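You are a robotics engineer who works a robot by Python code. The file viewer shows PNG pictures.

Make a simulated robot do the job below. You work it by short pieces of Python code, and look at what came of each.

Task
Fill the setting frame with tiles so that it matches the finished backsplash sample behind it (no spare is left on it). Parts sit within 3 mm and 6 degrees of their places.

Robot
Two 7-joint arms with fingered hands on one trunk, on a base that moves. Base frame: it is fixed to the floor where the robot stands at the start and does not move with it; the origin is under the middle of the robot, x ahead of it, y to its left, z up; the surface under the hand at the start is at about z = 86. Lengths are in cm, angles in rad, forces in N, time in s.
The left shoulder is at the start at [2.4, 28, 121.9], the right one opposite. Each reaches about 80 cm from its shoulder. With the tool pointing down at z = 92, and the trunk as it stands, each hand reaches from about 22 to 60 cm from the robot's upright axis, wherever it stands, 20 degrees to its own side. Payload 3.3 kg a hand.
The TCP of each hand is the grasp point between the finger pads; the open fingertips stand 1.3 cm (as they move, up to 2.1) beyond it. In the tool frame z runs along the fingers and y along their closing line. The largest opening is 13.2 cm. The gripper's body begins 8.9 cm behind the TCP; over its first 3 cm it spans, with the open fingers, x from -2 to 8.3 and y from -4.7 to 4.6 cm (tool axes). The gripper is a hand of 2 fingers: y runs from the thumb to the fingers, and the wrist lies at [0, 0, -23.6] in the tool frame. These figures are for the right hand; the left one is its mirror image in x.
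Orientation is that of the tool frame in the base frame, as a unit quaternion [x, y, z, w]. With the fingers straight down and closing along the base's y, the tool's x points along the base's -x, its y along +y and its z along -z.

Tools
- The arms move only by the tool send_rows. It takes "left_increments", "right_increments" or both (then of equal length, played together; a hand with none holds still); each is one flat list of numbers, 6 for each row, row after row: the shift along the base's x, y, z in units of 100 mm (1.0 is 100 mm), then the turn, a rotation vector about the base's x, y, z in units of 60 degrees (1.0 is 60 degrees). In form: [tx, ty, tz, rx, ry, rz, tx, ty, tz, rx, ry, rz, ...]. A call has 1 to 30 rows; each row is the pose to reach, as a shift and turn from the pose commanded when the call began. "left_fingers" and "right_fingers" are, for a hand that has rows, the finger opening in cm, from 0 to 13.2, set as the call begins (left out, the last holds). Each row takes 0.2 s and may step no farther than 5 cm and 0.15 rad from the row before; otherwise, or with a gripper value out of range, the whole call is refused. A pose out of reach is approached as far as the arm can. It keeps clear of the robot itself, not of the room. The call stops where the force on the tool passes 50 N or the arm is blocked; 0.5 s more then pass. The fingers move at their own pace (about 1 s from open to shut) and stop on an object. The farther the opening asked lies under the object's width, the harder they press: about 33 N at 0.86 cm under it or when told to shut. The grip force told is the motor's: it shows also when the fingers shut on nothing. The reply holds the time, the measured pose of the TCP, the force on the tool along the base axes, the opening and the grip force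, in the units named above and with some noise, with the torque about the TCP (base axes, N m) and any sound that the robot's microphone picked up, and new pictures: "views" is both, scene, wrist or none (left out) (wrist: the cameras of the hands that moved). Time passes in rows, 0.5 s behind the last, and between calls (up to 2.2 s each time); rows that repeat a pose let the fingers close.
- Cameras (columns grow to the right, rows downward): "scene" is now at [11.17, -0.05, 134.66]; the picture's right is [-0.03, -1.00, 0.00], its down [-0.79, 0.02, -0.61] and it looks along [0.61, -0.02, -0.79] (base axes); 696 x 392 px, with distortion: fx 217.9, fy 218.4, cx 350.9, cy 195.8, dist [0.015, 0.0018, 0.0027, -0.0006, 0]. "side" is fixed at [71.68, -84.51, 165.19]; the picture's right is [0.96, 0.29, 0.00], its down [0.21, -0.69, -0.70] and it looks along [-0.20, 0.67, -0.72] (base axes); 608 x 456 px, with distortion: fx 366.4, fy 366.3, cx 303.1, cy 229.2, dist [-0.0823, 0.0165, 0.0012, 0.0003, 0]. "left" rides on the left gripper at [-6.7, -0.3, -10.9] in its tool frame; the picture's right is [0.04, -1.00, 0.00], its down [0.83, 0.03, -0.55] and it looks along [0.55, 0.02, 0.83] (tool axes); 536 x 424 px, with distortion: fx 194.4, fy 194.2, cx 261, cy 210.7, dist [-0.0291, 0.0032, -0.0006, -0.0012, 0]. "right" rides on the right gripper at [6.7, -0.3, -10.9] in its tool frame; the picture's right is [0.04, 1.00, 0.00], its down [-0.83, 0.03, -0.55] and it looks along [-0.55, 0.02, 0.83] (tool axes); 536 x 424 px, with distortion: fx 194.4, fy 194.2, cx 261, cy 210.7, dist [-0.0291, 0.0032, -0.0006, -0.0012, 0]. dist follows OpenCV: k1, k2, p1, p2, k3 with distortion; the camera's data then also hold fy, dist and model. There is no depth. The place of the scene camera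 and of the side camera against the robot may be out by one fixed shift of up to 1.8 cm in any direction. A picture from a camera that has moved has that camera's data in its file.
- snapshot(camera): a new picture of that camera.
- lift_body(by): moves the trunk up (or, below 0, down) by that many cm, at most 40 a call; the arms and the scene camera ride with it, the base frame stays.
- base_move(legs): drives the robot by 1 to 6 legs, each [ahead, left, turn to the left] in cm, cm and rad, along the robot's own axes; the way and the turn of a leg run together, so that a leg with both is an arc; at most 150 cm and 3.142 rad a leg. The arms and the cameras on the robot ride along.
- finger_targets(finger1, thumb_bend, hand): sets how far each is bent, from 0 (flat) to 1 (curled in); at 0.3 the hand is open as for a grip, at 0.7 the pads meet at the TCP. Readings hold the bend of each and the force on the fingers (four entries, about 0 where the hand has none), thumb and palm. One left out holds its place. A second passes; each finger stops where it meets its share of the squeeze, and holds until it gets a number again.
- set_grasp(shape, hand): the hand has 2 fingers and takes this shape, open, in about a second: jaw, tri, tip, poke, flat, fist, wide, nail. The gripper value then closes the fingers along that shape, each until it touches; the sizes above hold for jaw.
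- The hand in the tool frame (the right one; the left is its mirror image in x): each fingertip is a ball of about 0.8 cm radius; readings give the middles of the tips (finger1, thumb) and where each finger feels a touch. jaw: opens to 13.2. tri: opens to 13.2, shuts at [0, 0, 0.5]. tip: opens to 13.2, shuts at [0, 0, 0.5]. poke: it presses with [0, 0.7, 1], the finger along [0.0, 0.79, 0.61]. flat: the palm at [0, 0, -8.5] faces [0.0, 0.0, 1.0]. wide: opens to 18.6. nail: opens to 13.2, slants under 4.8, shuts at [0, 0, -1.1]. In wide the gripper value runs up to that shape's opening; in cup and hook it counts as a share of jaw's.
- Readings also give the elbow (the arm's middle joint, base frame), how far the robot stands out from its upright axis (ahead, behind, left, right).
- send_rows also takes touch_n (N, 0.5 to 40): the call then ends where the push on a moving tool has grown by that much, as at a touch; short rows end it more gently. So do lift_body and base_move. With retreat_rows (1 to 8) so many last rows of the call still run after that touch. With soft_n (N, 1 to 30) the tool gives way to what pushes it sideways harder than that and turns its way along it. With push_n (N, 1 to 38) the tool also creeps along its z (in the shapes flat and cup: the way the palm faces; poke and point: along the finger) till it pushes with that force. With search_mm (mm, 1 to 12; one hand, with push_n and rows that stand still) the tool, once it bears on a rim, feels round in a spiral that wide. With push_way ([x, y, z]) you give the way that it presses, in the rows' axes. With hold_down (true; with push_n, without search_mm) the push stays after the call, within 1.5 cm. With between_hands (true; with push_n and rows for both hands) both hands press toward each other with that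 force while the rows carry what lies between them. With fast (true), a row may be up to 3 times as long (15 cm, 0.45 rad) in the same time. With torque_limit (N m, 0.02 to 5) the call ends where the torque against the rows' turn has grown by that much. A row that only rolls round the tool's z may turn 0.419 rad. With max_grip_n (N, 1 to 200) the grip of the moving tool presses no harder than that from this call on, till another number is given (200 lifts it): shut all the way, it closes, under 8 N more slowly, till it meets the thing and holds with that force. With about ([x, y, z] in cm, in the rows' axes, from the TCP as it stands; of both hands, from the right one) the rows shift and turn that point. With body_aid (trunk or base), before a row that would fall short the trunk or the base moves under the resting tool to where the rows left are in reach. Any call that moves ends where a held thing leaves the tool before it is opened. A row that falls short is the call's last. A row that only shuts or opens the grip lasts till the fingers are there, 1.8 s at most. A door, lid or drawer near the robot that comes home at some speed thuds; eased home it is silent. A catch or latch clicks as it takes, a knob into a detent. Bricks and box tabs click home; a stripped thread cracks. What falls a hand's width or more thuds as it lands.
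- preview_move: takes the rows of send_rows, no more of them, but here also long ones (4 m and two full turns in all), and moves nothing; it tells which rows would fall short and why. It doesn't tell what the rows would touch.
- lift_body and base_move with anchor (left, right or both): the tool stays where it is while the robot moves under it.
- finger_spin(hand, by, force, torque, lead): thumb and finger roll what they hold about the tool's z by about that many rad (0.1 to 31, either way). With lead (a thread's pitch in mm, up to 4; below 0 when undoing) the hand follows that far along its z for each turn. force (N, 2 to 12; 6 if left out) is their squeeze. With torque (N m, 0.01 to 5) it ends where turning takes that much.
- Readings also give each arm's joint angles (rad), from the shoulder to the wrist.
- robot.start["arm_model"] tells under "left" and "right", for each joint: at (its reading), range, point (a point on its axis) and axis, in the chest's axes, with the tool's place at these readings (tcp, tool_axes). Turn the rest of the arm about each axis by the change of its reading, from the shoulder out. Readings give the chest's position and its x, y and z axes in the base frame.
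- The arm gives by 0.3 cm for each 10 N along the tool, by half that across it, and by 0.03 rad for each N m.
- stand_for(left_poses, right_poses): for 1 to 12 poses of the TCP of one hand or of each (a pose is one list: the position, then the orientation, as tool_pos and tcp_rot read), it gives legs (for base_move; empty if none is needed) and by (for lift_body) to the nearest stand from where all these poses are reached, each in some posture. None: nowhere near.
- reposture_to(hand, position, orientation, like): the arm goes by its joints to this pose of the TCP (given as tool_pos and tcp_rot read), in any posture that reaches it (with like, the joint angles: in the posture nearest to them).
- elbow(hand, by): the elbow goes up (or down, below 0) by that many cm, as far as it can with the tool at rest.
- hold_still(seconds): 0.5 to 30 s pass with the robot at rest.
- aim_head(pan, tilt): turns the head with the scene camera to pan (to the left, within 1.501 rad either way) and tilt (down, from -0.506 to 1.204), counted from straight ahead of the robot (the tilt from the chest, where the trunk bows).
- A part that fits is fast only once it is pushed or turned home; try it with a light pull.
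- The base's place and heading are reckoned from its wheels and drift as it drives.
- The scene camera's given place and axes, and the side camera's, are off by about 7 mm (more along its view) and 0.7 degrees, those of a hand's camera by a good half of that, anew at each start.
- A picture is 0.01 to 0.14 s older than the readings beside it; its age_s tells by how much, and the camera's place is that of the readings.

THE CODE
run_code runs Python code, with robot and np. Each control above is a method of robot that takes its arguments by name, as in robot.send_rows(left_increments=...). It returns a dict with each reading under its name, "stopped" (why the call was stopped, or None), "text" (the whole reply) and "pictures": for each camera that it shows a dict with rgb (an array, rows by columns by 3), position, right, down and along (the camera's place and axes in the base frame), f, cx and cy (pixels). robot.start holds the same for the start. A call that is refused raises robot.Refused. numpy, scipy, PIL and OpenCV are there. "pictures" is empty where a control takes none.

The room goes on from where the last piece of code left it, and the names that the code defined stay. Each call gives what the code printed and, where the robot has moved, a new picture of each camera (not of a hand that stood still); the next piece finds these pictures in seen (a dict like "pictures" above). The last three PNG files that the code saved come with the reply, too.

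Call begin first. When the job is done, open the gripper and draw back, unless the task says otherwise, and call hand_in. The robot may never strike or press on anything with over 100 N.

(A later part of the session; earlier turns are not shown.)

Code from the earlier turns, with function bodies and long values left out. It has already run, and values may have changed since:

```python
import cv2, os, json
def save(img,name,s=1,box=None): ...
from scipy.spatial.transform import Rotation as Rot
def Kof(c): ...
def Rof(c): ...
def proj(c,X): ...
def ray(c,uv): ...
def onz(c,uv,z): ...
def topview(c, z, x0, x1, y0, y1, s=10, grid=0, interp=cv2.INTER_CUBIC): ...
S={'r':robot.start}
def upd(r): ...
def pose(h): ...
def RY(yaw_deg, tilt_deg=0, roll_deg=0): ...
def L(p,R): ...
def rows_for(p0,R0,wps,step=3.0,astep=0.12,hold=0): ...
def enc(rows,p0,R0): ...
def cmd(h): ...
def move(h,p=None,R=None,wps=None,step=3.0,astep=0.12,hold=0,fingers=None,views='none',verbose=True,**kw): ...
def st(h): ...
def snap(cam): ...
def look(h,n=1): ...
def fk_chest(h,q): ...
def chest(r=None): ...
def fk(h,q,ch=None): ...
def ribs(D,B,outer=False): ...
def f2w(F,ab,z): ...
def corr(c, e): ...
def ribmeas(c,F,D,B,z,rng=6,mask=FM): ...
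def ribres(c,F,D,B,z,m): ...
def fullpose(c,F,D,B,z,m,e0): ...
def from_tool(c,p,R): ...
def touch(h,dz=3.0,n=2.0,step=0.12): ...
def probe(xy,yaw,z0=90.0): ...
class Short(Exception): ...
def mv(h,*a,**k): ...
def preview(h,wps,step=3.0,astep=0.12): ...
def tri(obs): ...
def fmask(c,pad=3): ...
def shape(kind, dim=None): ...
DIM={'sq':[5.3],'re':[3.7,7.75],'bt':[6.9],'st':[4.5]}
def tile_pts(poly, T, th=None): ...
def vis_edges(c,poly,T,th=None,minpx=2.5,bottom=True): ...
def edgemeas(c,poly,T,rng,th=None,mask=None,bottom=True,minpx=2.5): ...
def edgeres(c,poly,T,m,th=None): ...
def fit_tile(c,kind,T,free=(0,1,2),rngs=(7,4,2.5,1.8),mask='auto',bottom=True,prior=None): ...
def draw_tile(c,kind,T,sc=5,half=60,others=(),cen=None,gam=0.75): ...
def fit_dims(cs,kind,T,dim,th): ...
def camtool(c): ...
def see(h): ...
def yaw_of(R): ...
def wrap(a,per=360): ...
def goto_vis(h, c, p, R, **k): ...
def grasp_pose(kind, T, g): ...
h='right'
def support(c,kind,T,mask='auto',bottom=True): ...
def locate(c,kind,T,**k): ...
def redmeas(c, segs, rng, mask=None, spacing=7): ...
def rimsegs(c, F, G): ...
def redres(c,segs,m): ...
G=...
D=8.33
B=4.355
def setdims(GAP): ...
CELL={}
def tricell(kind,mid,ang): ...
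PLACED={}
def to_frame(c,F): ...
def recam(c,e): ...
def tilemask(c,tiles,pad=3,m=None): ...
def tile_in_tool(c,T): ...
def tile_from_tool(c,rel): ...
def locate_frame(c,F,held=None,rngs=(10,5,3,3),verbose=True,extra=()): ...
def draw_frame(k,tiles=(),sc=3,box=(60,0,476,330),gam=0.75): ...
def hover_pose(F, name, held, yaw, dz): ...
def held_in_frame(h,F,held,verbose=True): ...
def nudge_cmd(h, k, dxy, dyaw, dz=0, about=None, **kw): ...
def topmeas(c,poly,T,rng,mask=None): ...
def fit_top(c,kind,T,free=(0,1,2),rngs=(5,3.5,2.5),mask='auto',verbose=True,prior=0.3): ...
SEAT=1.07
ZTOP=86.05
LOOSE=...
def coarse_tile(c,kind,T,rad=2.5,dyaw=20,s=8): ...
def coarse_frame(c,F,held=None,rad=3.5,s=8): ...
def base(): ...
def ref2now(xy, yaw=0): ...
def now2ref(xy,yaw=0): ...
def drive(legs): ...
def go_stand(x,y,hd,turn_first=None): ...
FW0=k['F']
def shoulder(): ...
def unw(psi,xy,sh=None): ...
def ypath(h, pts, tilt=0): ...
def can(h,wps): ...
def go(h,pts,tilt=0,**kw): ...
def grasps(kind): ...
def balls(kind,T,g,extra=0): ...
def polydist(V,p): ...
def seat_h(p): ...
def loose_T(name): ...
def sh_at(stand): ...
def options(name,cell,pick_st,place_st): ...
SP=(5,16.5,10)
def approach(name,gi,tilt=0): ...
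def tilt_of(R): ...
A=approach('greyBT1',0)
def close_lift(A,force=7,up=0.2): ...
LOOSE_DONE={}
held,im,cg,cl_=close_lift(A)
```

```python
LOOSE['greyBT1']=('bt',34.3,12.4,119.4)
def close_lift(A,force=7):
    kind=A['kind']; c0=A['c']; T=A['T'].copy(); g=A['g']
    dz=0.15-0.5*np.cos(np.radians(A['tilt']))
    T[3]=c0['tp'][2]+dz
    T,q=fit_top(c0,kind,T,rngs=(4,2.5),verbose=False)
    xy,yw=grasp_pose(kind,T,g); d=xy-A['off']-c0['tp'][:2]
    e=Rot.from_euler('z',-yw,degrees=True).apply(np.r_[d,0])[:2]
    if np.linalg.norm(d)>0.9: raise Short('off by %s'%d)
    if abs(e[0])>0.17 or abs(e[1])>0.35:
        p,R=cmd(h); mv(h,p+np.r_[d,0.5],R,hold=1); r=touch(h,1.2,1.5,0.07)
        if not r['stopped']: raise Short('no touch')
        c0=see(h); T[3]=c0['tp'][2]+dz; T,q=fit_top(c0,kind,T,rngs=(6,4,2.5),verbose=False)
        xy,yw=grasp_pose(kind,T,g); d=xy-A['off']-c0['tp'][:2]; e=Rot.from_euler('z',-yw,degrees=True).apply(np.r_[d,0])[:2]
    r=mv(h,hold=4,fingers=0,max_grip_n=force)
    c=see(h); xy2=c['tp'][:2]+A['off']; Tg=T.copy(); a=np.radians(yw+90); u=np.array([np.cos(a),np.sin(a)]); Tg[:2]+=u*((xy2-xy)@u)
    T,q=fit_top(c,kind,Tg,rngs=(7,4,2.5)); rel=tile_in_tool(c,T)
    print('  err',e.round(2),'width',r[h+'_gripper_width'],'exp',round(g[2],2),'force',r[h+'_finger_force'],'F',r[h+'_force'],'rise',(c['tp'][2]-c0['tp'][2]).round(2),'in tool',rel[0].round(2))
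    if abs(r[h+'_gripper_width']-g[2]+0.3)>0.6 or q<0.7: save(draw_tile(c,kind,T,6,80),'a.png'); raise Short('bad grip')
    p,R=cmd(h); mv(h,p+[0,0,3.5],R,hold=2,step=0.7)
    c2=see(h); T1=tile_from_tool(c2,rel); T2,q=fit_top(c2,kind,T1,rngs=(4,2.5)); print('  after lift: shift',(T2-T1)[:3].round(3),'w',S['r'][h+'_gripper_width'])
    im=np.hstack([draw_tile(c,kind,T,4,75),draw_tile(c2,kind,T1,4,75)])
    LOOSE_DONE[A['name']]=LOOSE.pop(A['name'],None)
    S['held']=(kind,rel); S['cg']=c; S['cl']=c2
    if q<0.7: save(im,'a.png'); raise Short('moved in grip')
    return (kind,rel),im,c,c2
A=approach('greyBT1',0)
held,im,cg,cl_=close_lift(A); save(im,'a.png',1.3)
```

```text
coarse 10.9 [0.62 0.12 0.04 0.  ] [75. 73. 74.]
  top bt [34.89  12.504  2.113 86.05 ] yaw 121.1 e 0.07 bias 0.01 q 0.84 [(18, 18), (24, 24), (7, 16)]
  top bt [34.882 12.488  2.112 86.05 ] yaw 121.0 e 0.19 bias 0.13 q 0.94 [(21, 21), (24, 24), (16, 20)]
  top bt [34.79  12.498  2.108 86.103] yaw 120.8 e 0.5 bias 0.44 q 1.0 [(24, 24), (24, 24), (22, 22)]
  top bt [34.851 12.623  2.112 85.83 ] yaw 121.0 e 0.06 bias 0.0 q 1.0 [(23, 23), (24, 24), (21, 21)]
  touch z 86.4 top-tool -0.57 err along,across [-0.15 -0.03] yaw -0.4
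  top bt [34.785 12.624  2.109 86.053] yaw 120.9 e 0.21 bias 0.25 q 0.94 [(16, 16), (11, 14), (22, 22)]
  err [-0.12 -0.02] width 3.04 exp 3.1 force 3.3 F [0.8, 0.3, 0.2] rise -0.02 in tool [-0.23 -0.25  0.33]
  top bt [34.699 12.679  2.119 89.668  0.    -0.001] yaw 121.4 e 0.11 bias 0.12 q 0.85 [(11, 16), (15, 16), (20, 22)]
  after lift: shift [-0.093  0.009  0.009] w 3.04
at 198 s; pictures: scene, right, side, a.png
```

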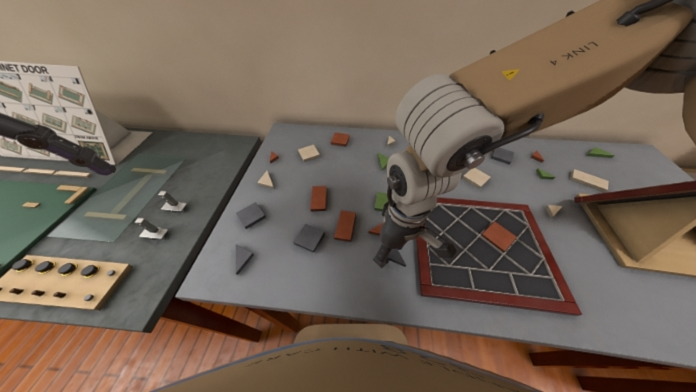

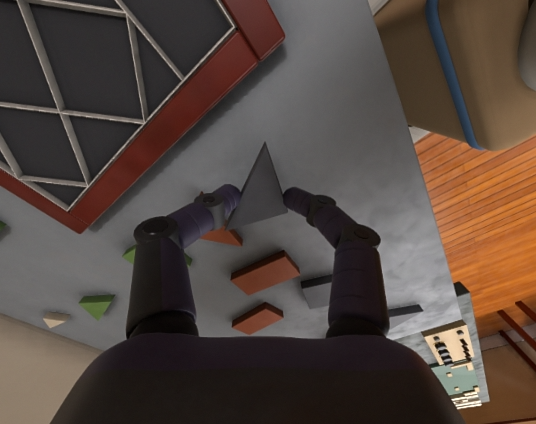

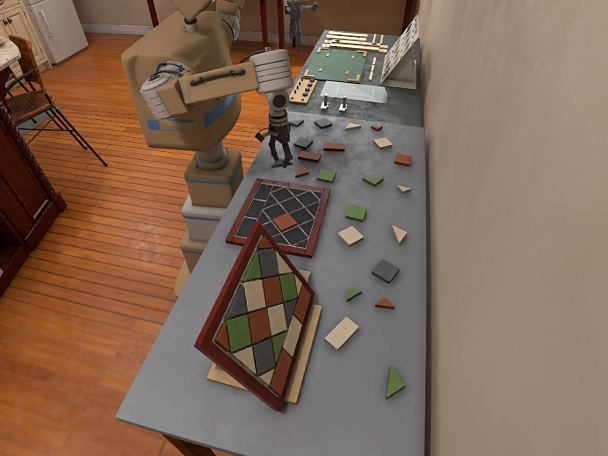

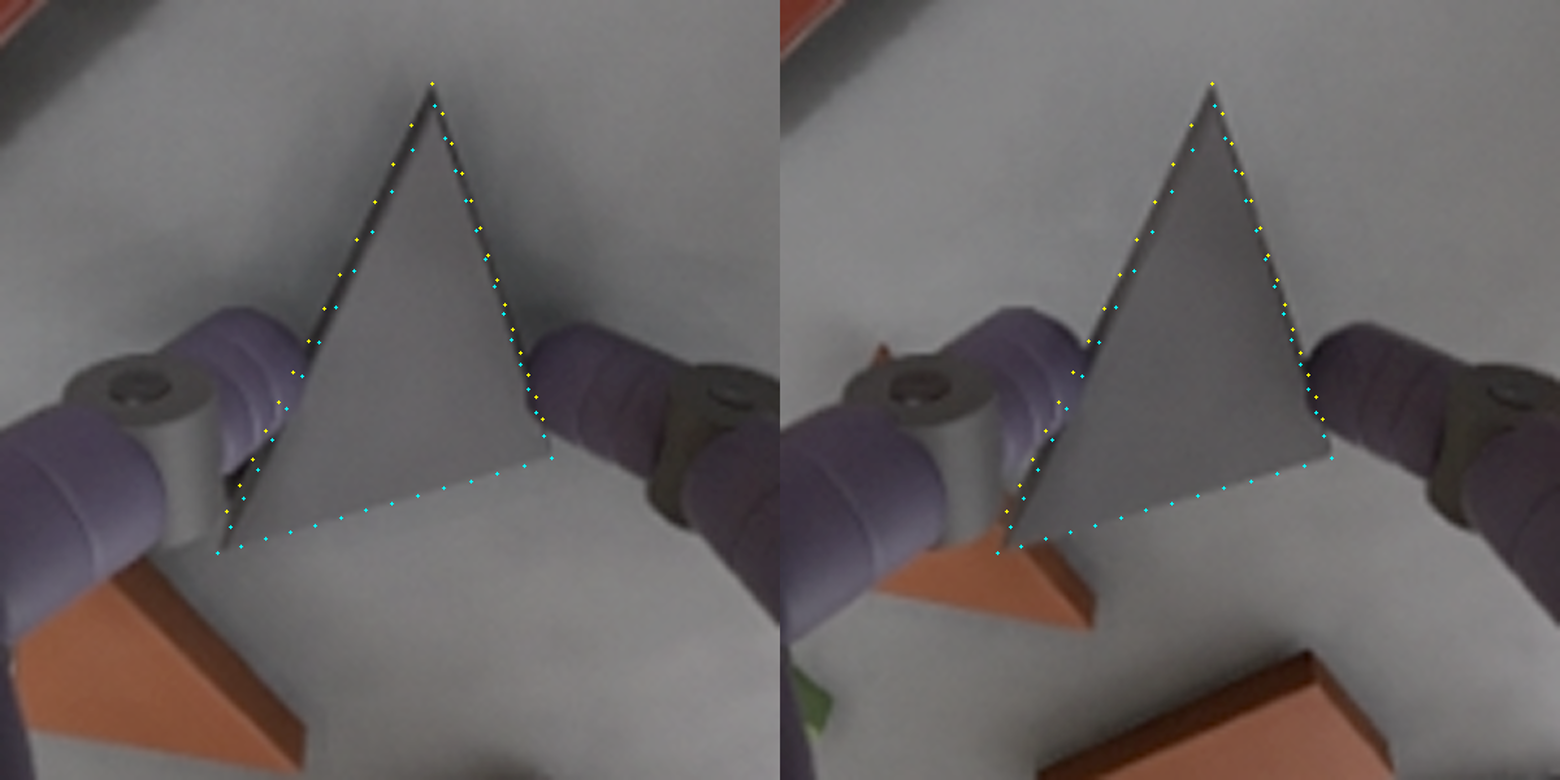

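```python
def level_pose(F,ab,yaw,z,held):
    # tool pose that holds the tile level, with its top at height z over the frame's floor
    pt=f2w(F,ab,F[3]+z); R=Rot.from_euler('z',F[2]+yaw)*held[1][1].inv()
    R=RY(yaw_of(R),round(tilt_of(R)/5)*5)
    return pt-R.apply(held[1][0]),R
def measure_held(held,tgt,verbose=False):
    global FW0
    c=see(h); k=locate_frame(c,FW0,held,rngs=(7,4,3),verbose=verbose)
    if k['err']>0.6 or sum(k['n'])<50: save(draw_frame(k),'a.png'); raise Short('frame fit %s %s'%(k['err'],k['n']))
    FW0=k['F']; T0=tile_from_tool(k,held[1]); T1,q=fit_top(k,held[0],T0,rngs=(4,2.5),verbose=verbose)
    sh=(T1-T0)[:3]; T=T0.copy()
    if q>0.75: T[:3]+=sh*(0.5 if np.hypot(*sh[:2])<0.15 and abs(sh[2])<0.03 else 1)
    err=tgt-T[:3]; err[2]=np.radians(wrap(np.degrees(err[2])))
    print('  err %.2f %.2f %.1fdeg bottom %.2f | in-hand shift %s q %.2f | frame e %.2f n %s'%(err[0],err[1],np.degrees(err[2]),T[3]-SEAT,sh.round(2),q,k['err'],k['n']))
    return k,T,err,q
def worst(kind,tgt,err):
    a=tile_pts(shape(kind),np.r_[tgt,0])[0][:,:2]; b=tile_pts(shape(kind),np.r_[tgt-err,0])[0][:,:2]; w=0
    for i in range(len(a)):
        d=a[(i+1)%len(a)]-a[i]; n=np.array([d[1],-d[0]])/np.linalg.norm(d); w=max(w,((b-a[i])@n).max())
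    return w
def over_cell(cell,s_,held):
    global FW0
    tgt=CELL[cell][1]+[0,0,np.radians(s_)]
    p,R=level_pose(FW0,tgt[:2],tgt[2],SEAT+4.5,held); p0,R0=cmd(h); z=max(p0[2],93); tl=tilt_of(R)
    go(h,[(np.r_[p0[:2],z],yaw_of(R0),tilt_of(R0)),(np.r_[p[:2],z],yaw_of(R)),(p,yaw_of(R))],tl,step=2.0,astep=0.1)
    c=see(h); sc_,F=coarse_frame(c,FW0,held); k=locate_frame(c,F,held); print('  frame moved',(k['F']-FW0).round(3),round(float(sc_),1))
    if k['err']>0.6 or sum(k['n'])<50: save(draw_frame(k),'a.png'); raise Short('frame fit')
    FW0=k['F']; T=tile_from_tool(k,held[1]); err=tgt-T[:3]; err[2]=np.radians(wrap(np.degrees(err[2])))
    return tgt,k,T,err
def lower(cell,tgt,k,T,err,held,g):
    kind=held[0]; hz=max(seat_h(b) for b in balls(kind,tgt,g))
    nb=[n for n,TT in PLACED.items() if min(polydist(tile_pts(shape(CELL[n][0]),TT)[0][:,:2],v) for v in tile_pts(shape(kind),np.r_[tgt,0])[0][:,:2])<1.2]
    zsafe=(SEAT if nb else 0.55)+0.45
    nudge_cmd(h,k,err[:2],err[2],zsafe+SEAT-T[3],about=T[:2],hold=2,step=1.0)
    for it in range(4):
        k,T,err,q=measure_held(held,tgt)
        if q<0.55: save(draw_frame(k,[(kind,T)],5,(140,80,390,290)),'a.png'); raise Short('tile fit')
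        if worst(kind,tgt,err)<0.13: break
        nudge_cmd(h,k,err[:2],err[2],0,about=T[:2],hold=2,step=1.0)
    for it in range(5):
        zb=T[3]-SEAT; dz=(hz+0.12)-zb
        if it==0 or zb>hz+0.3 or worst(kind,tgt,err)>0.085:
            p0,R0=cmd(h); Rz=Rot.from_euler('z',err[2]); r_=k['tp']-np.r_[T[:2],k['tp'][2]]; d=np.r_[err[:2]*0.85,dz]+Rz.apply(r_)-r_
            r=move(h,p0+Rot.from_euler('z',k['F'][2]).apply(d),Rz*R0,step=0.1,hold=1,touch_n=2.0,verbose=False)
            if r['stopped']: print('  touch',r[h+'_force'],r['stopped'][:70])
            k,T,err,q=measure_held(held,tgt)
        else: break
    print('  ready: worst edge',round(worst(kind,tgt,err),3),'seat_h',round(hz,2))
    return k,T,err,q
g=A['g']
tgt,k,T,err=over_cell('BR',0,held); st(h)
k,T,err,q=lower('BR',tgt,k,T,err,held,g); st(h)
save(draw_frame(k,[(held[0],T)],6,(160,90,370,280)),'a.png')
```

```text
frame [43.717 -7.94   0.065 86.039] err 0.14 n (96, 107) tilt [0.08 0.24]
  frame moved [-0.142  0.175 -0.001 -0.07 ] 18.1
right t 203.9 p [ 37.35 -12.29  91.98] ypr [-63.2   0.3   0. ] F [0.4, -0.5, -0.5] w 3.04 gf 3.6 q [2.032, 1.04, -2.07, 2.388, -1.333, 0.068, 2.578]
  err 0.15 -0.09 0.2deg bottom 1.57 | in-hand shift [0.04 0.07 0.01] q 0.94 | frame e 0.17 n (85, 102)
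  err -0.03 0.01 -0.2deg bottom 1.63 | in-hand shift [0.04 0.06 0.  ] q 0.87 | frame e 0.17 n (85, 102)
  err -0.11 -0.01 0.1deg bottom 0.39 | in-hand shift [-0.    0.01  0.01] q 0.87 | frame e 0.20 n (85, 98)
  err 0.05 0.00 0.2deg bottom 0.49 | in-hand shift [0.04 0.06 0.01] q 1.00 | frame e 0.18 n (85, 98)
  ready: worst edge 0.06 seat_h 0.33
right t 209.3 p [ 37.45 -12.2   87.92] ypr [-63.8   0.   -0. ] F [0.2, -0.1, 0.3] w 2.83 gf 3.2 q [1.897, 1.014, -2.129, 2.335, -1.246, -0.087, 2.545]
at 209 s; pictures: scene, right, side, a.png
```

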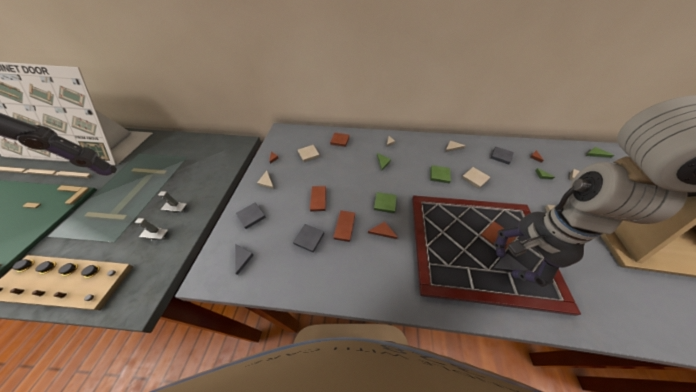

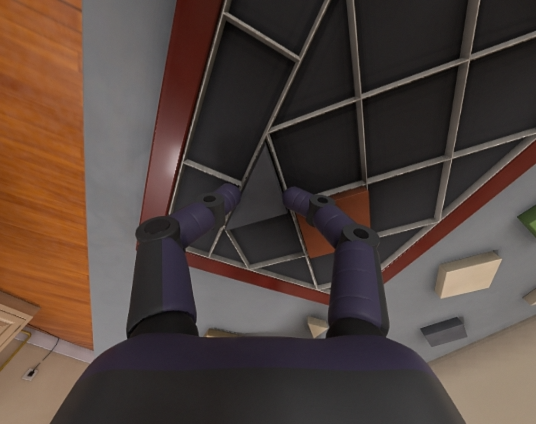

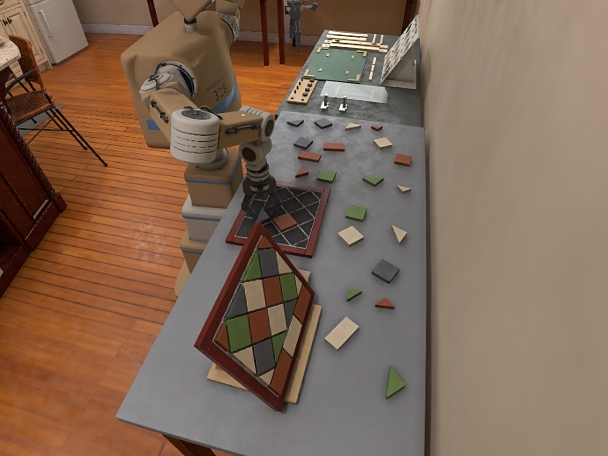

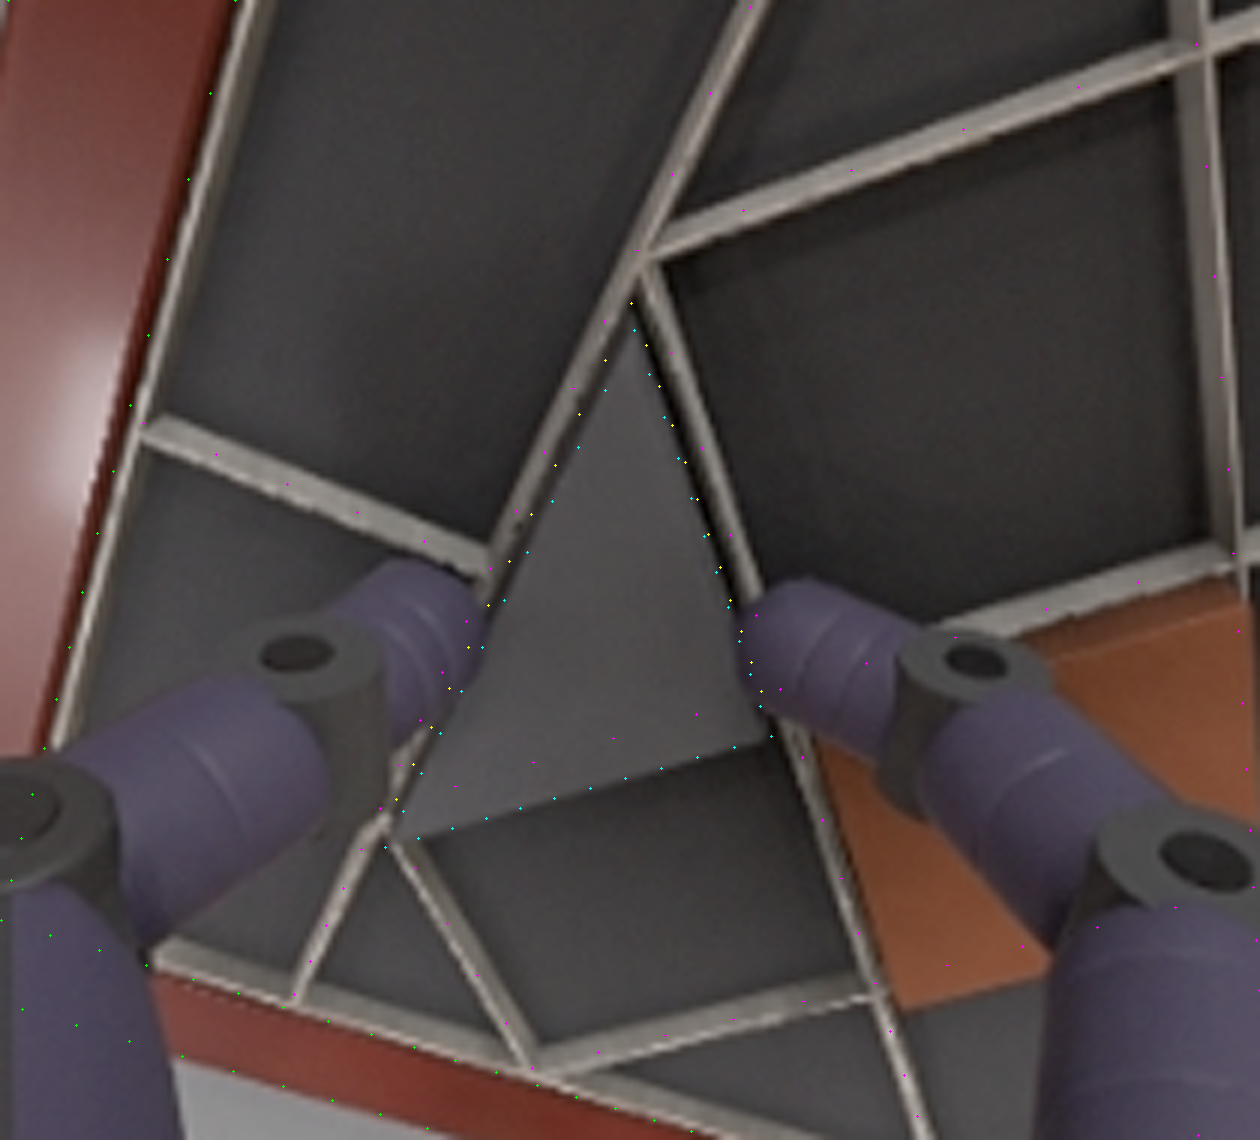

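```python
def check_seat(cell,tgt,k):
    kind=CELL[cell][0]; T,q=fit_top(k,kind,np.r_[tgt,SEAT],rngs=(5,3.5,2.5),verbose=False)
    m,tot=topmeas(k,shape(kind),T,2.5,fmask(k)); res=edgeres(k,shape(kind),T,m)
    d=T[:3]-tgt; print('  %s off %.2f %.2f %.1fdeg q %.2f e %.2f bias %.2f'%(cell,d[0],d[1],np.degrees(d[2]),q,np.median(np.abs(res)),np.mean(np.clip(res,-1,1))),tot)
    return T,q
def release(cell,tgt,held,g):
    global FW0
    kind=held[0]; r=mv(h,hold=2,fingers=g[2]+0.8)
    PLACED[cell]=np.r_[tgt,SEAT]
    c=see(h); k1=locate_frame(c,FW0,None,rngs=(6,4,3),verbose=False); T1,q1=check_seat(cell,tgt,k1)
    p0,R0=cmd(h); mv(h,p0+[0,0,1.6],R0,step=0.8)
    fw=R0.apply([-1,0,0]); fw[2]=0
    wps=[(p0+[0,0,2.5]+fw*2.5,R0)]
    if not can(h,wps)[0]: wps=[(p0+[0,0,2.5],R0)]
    mv(h,wps=wps,hold=3,fingers=max(g[2]+2.5,6.5))
    c=see(h); k2=locate_frame(c,FW0,None,rngs=(7,4,3),verbose=False); T2,q2=check_seat(cell,tgt,k2); FW0=k2['F']
    PLACED[cell]=T2 if q2>0.8 else np.r_[tgt,SEAT]
    SEATVIEW[cell]=(k1,k2)
    return np.hstack([draw_tile(k1,kind,np.r_[tgt,SEAT],5,60),draw_tile(k2,kind,np.r_[tgt,SEAT],5,60)]),(T2,q2)
SEATVIEW={}
im,_=release('BR',tgt,held,g); save(im,'a.png',1.3)
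```

```text
BR off 0.04 -0.07 0.0deg q 1.00 e 0.09 bias -0.07 [23, 24, 21]
  BR off 0.03 -0.12 -0.1deg q 1.00 e 0.12 bias 0.12 [24, 24, 20]
at 213 s; pictures: scene, right, side, a.png
```

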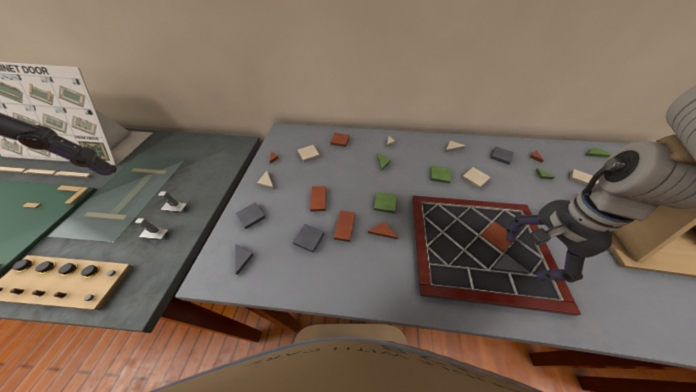

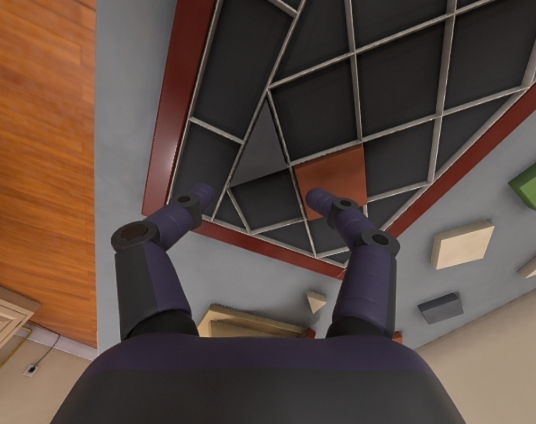

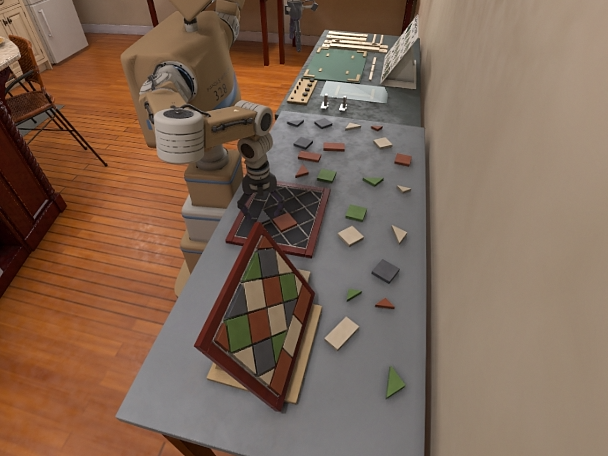

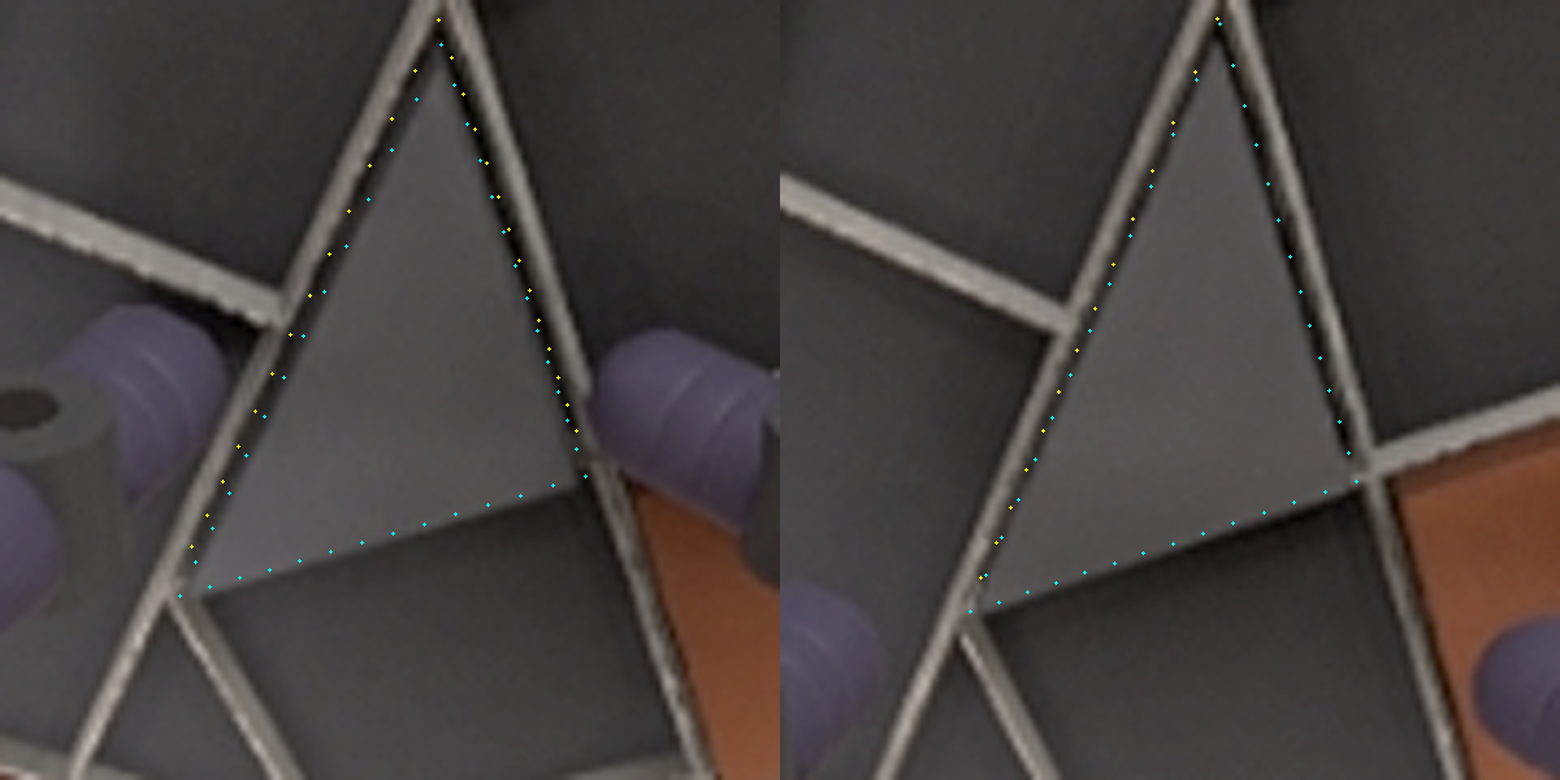

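```python
EV=[]
go(h,[([38,-12,96],-64),([47,-14,100],-75)],fingers=11); EV.append(see(h))
go(h,[([58,-12,100],-85)]); EV.append(see(h)); st(h)
save(np.hstack([c['rgb'][60:340,100:420] for c in EV]),'a.png',2.6)
```

```text
right t 216.3 p [ 58.13 -11.77 100.21] ypr [-84.9  -0.1   0.2] F [0.4, 0.3, -0.5] w 10.52 gf 0.1 q [2.107, 0.513, -2.311, 1.203, -1.292, 0.581, 2.258]
at 216 s; pictures: scene, right, side, a.png
```

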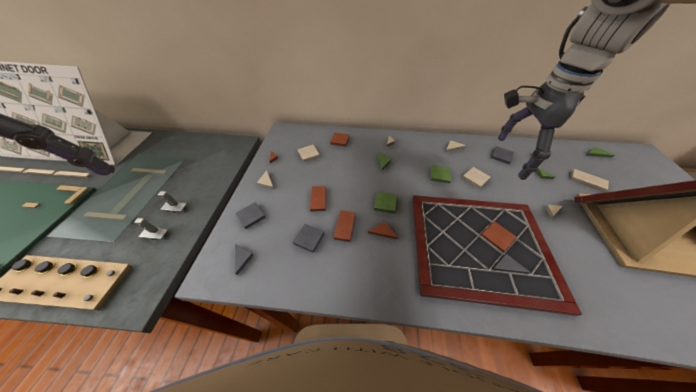

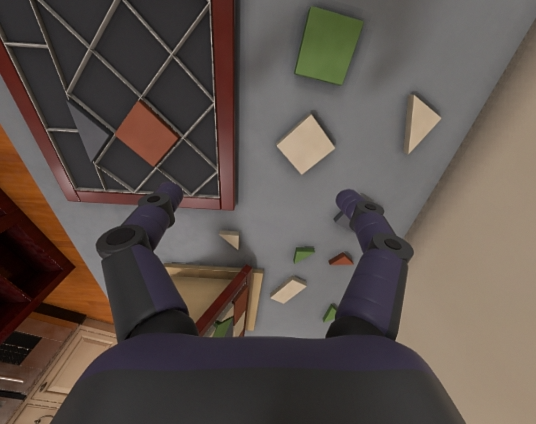

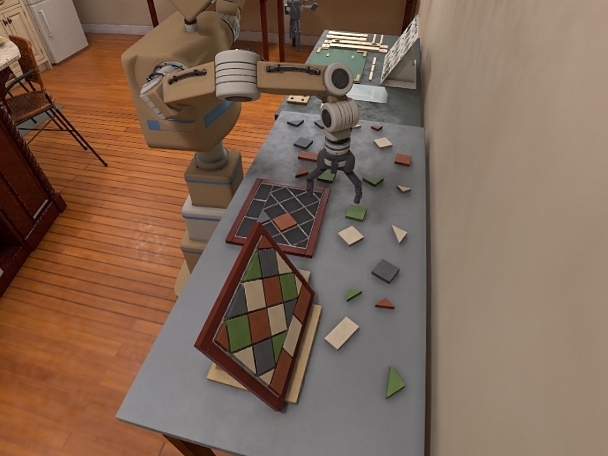

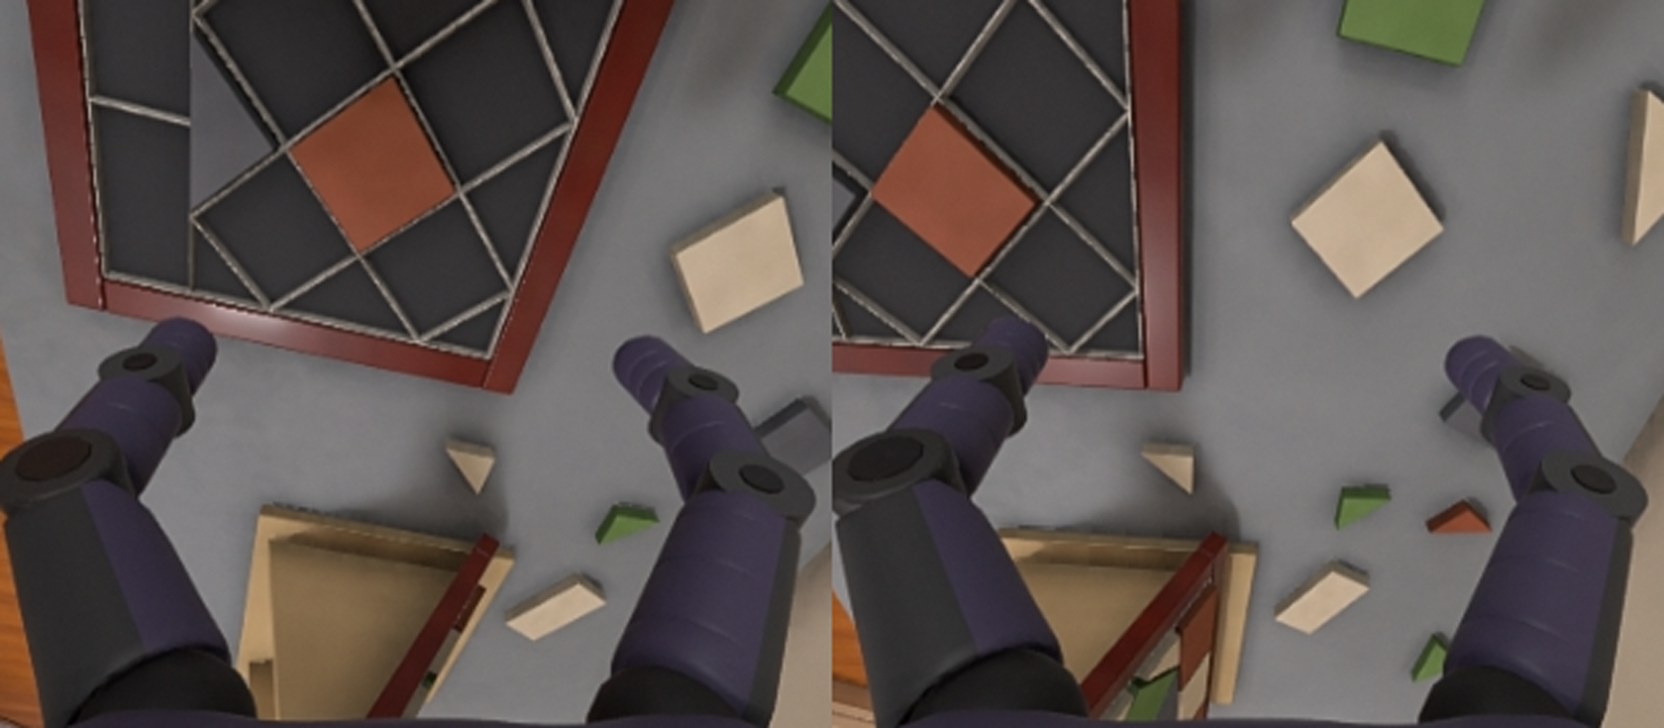

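```python
def cr(u,v,i): return [(u-832*i)/2.6+100-.3,v/2.6+60-.3]
print('plate corner front',tri([(EV[0],cr(500,541,0)),(EV[1],cr(1228,540,1))]))
print('plate corner back',tri([(EV[0],cr(487,532,0)),(EV[1],cr(1214,531,1))]))
print('base corner',tri([(EV[0],cr(515,551,0)),(EV[1],cr(1259,545,1))]))
print('base near corner',onz(EV[0],[cr(260,510,0)],85.8))
print('table far edge / wall foot',onz(EV[1],[[533,30],[470,130],[410,230]],85.05).round(1))
# left edge of the plate, on the plane y=-33.8
for c,uv in [(EV[0],cr(400,715,0)),(EV[1],cr(1100,715,1))]:
    d=ray(c,uv)[0]; print((c['position']+d*(-33.8-c['position'][1])/d[1]).round(1))
for n in ['creamST2','creamRE','greenST','redST2','creamSQ2','greenSQ2','creamBT2']:
    kind,T=loose_T(n); sc_,T1,col=coarse_tile(EV[1],kind,T,rad=3.5); print(n,round(sc_,1),T1.round(1),np.degrees(T1[2]).round(),col.round())
    xy,yw=now2ref(T1[:2],T1[2]); LOOSE[n]=(kind,xy[0],xy[1],np.degrees(yw))
save(topview(EV[1],ZTOP,45,92,-60,5,20,5),'a.png')
print(options('creamST2','cBR',SP,SP)); print(options('creamST2','cBL',SP,SP))
```

```text
plate corner front (array([ 59.51831605, -33.80934867,  87.0062125 ]), [array([-0. ,  0.7]), array([-0. , -0.7])])
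plate corner back (array([ 58.46068596, -33.60300696,  86.52709946]), [array([-0. ,  0.5]), array([-0. , -0.5])])
base corner (array([ 62.21627579, -36.40441259,  85.16308565]), [array([-0. ,  0.2]), array([-0. , -0.2])])
base near corner [[ 42.11471383 -36.88951408  85.8       ]]
table far edge / wall foot [[ 85.3   4.4  85. ]
 [ 85.7  -5.8  85. ]
 [ 87.  -23.   85. ]]
[ 52.1 -33.8  99.7]
[ 53.2 -33.8  99.3]
creamST2 27.8 [ 55.3 -28.4   0.9  86. ] 50.0 [146. 128. 108.]
creamRE 27.5 [ 68.4 -42.3  -0.5  86. ] -27.0 [182. 164. 144.]
greenST 24.4 [ 68.5 -30.7   2.4  86. ] 140.0 [ 95. 111.  70.]
redST2 16.6 [ 76.9 -31.1   1.9  86. ] 110.0 [115.  68.  51.]
creamSQ2 52.6 [ 64.  -11.    0.9  86. ] 52.0 [188. 169. 146.]
greenSQ2 36.3 [63.6 -0.9 -0.  86. ] -3.0 [ 86. 103.  59.]
creamBT2 43.2 [77.6 -6.2  0.4 86. ] 23.0 [182. 163. 139.]
[(np.float64(4.82), 3, 0, -63, -40, 116, 136, np.float64(0.29), 5.3), (np.float64(4.91), 2, 0, 117, 140, -64, -44, np.float64(0.29), 5.3), (np.float64(6.96), 0, 0, -18, 5, 161, 181, 0.5, 3.0), (np.float64(7.04), 1, 0, 162, 185, -19, 1, 0.5, 3.0)]
[(np.float64(3.28), 0, 0, -18, 5, 71, 42, np.float64(0.29), 3.0), (np.float64(5.92), 3, 0, -63, -40, 26, -3, 0.5, 5.3), (np.float64(8.08), 2, 0, 117, 140, -154, 177, 0.5, 5.3), (np.float64(56.94), 1, 0, 162, 185, -109, 222, np.float64(0.29), 3.0)]
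at 216 s; pictures: a.png
```

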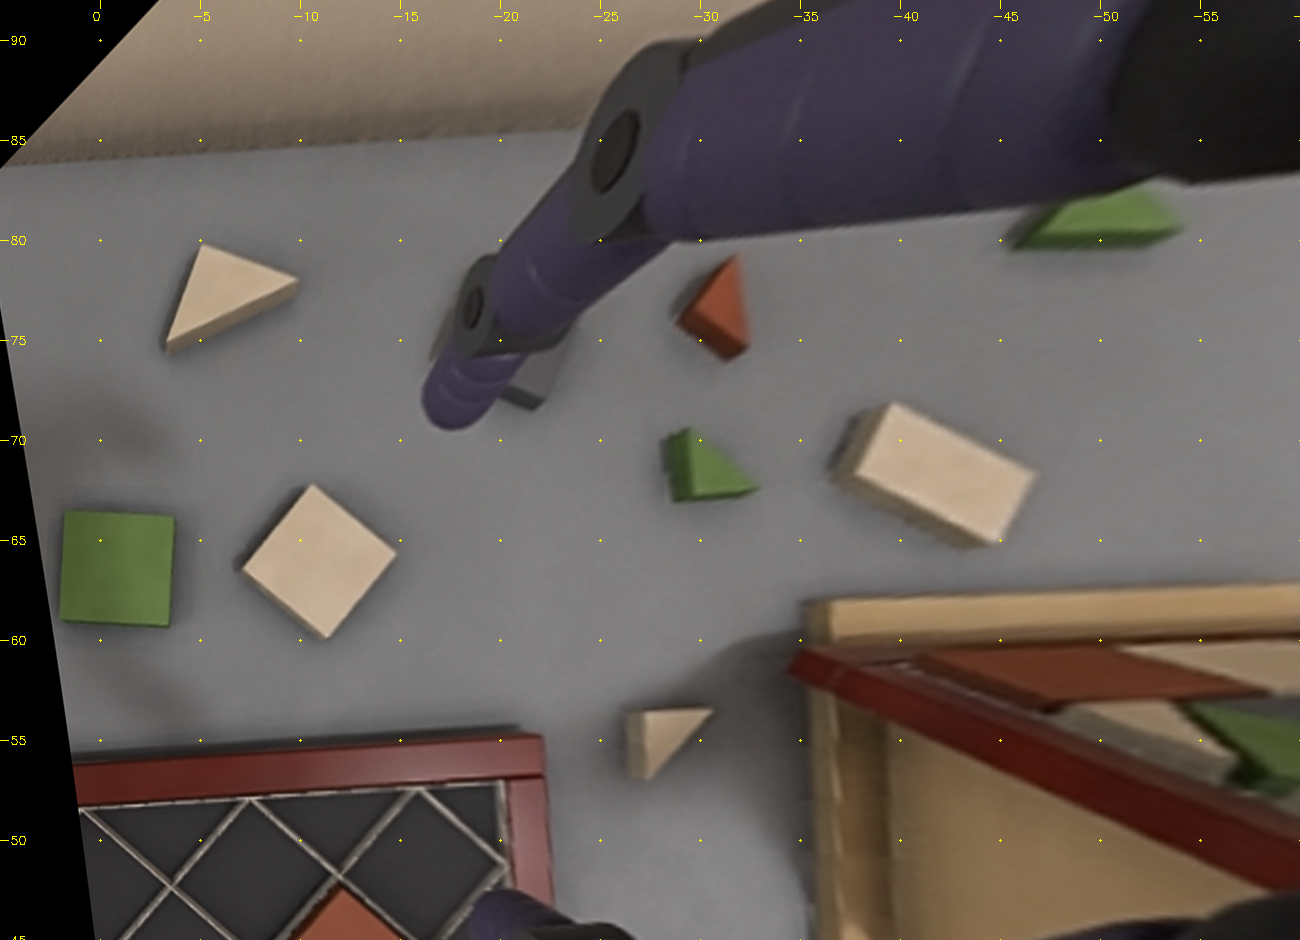

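```python
A=approach('creamST2',3,tilt=-15); st(h)
held,im,cg,cl_=close_lift(A); save(im,'a.png',1.3)
```

```text
coarse 30.5 [-0.12  0.12  0.    0.  ] [158. 137. 113.]
  top st [ 55.209 -28.344   0.828  86.05 ] yaw 47.4 e 0.12 bias 0.1 q 1.0 [(13, 13), (16, 16), (11, 11)]
  top st [ 55.217 -28.509   0.826  86.05 ] yaw 47.3 e 0.04 bias 0.05 q 0.96 [(14, 16), (18, 18), (12, 12)]
  top st [ 55.07  -28.425   0.827  86.347] yaw 47.4 e 0.28 bias 0.37 q 0.85 [(10, 17), (18, 18), (12, 12)]
  top st [ 55.184 -28.652   0.836  86.084] yaw 47.9 e 0.09 bias 0.05 q 0.94 [(14, 17), (18, 18), (12, 12)]
  touch z 86.63 top-tool -0.55 err along,across [-0.12  0.03] yaw -0.1
right t 224.8 p [ 55.56 -28.53  86.55] ypr [-65.7  -6.5 -13.7] F [0.1, 0.0, 0.1] w 3.99 gf 0.1 q [1.826, 0.916, -2.234, 1.389, -1.173, -0.037, 1.777]
  top st [ 54.846 -28.508   0.883  86.297] yaw 50.6 e 0.2 bias 0.06 q 1.0 [(18, 18), (4, 4), (7, 7)]
  err [-0.07  0.03] width 1.67 exp 2.04 force 7.1 F [0.5, -0.9, 0.8] rise 0.0 in tool [ 0.36 -0.4   0.25]
  top st [ 54.874 -28.355   0.852  89.652   0.002  -0.   ] yaw 48.8 e 0.12 bias -0.0 q 0.97 [(16, 17), (4, 4), (8, 8)]
  after lift: shift [ 0.057  0.016 -0.033] w 1.71
at 228 s; pictures: scene, right, side, a.png
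```

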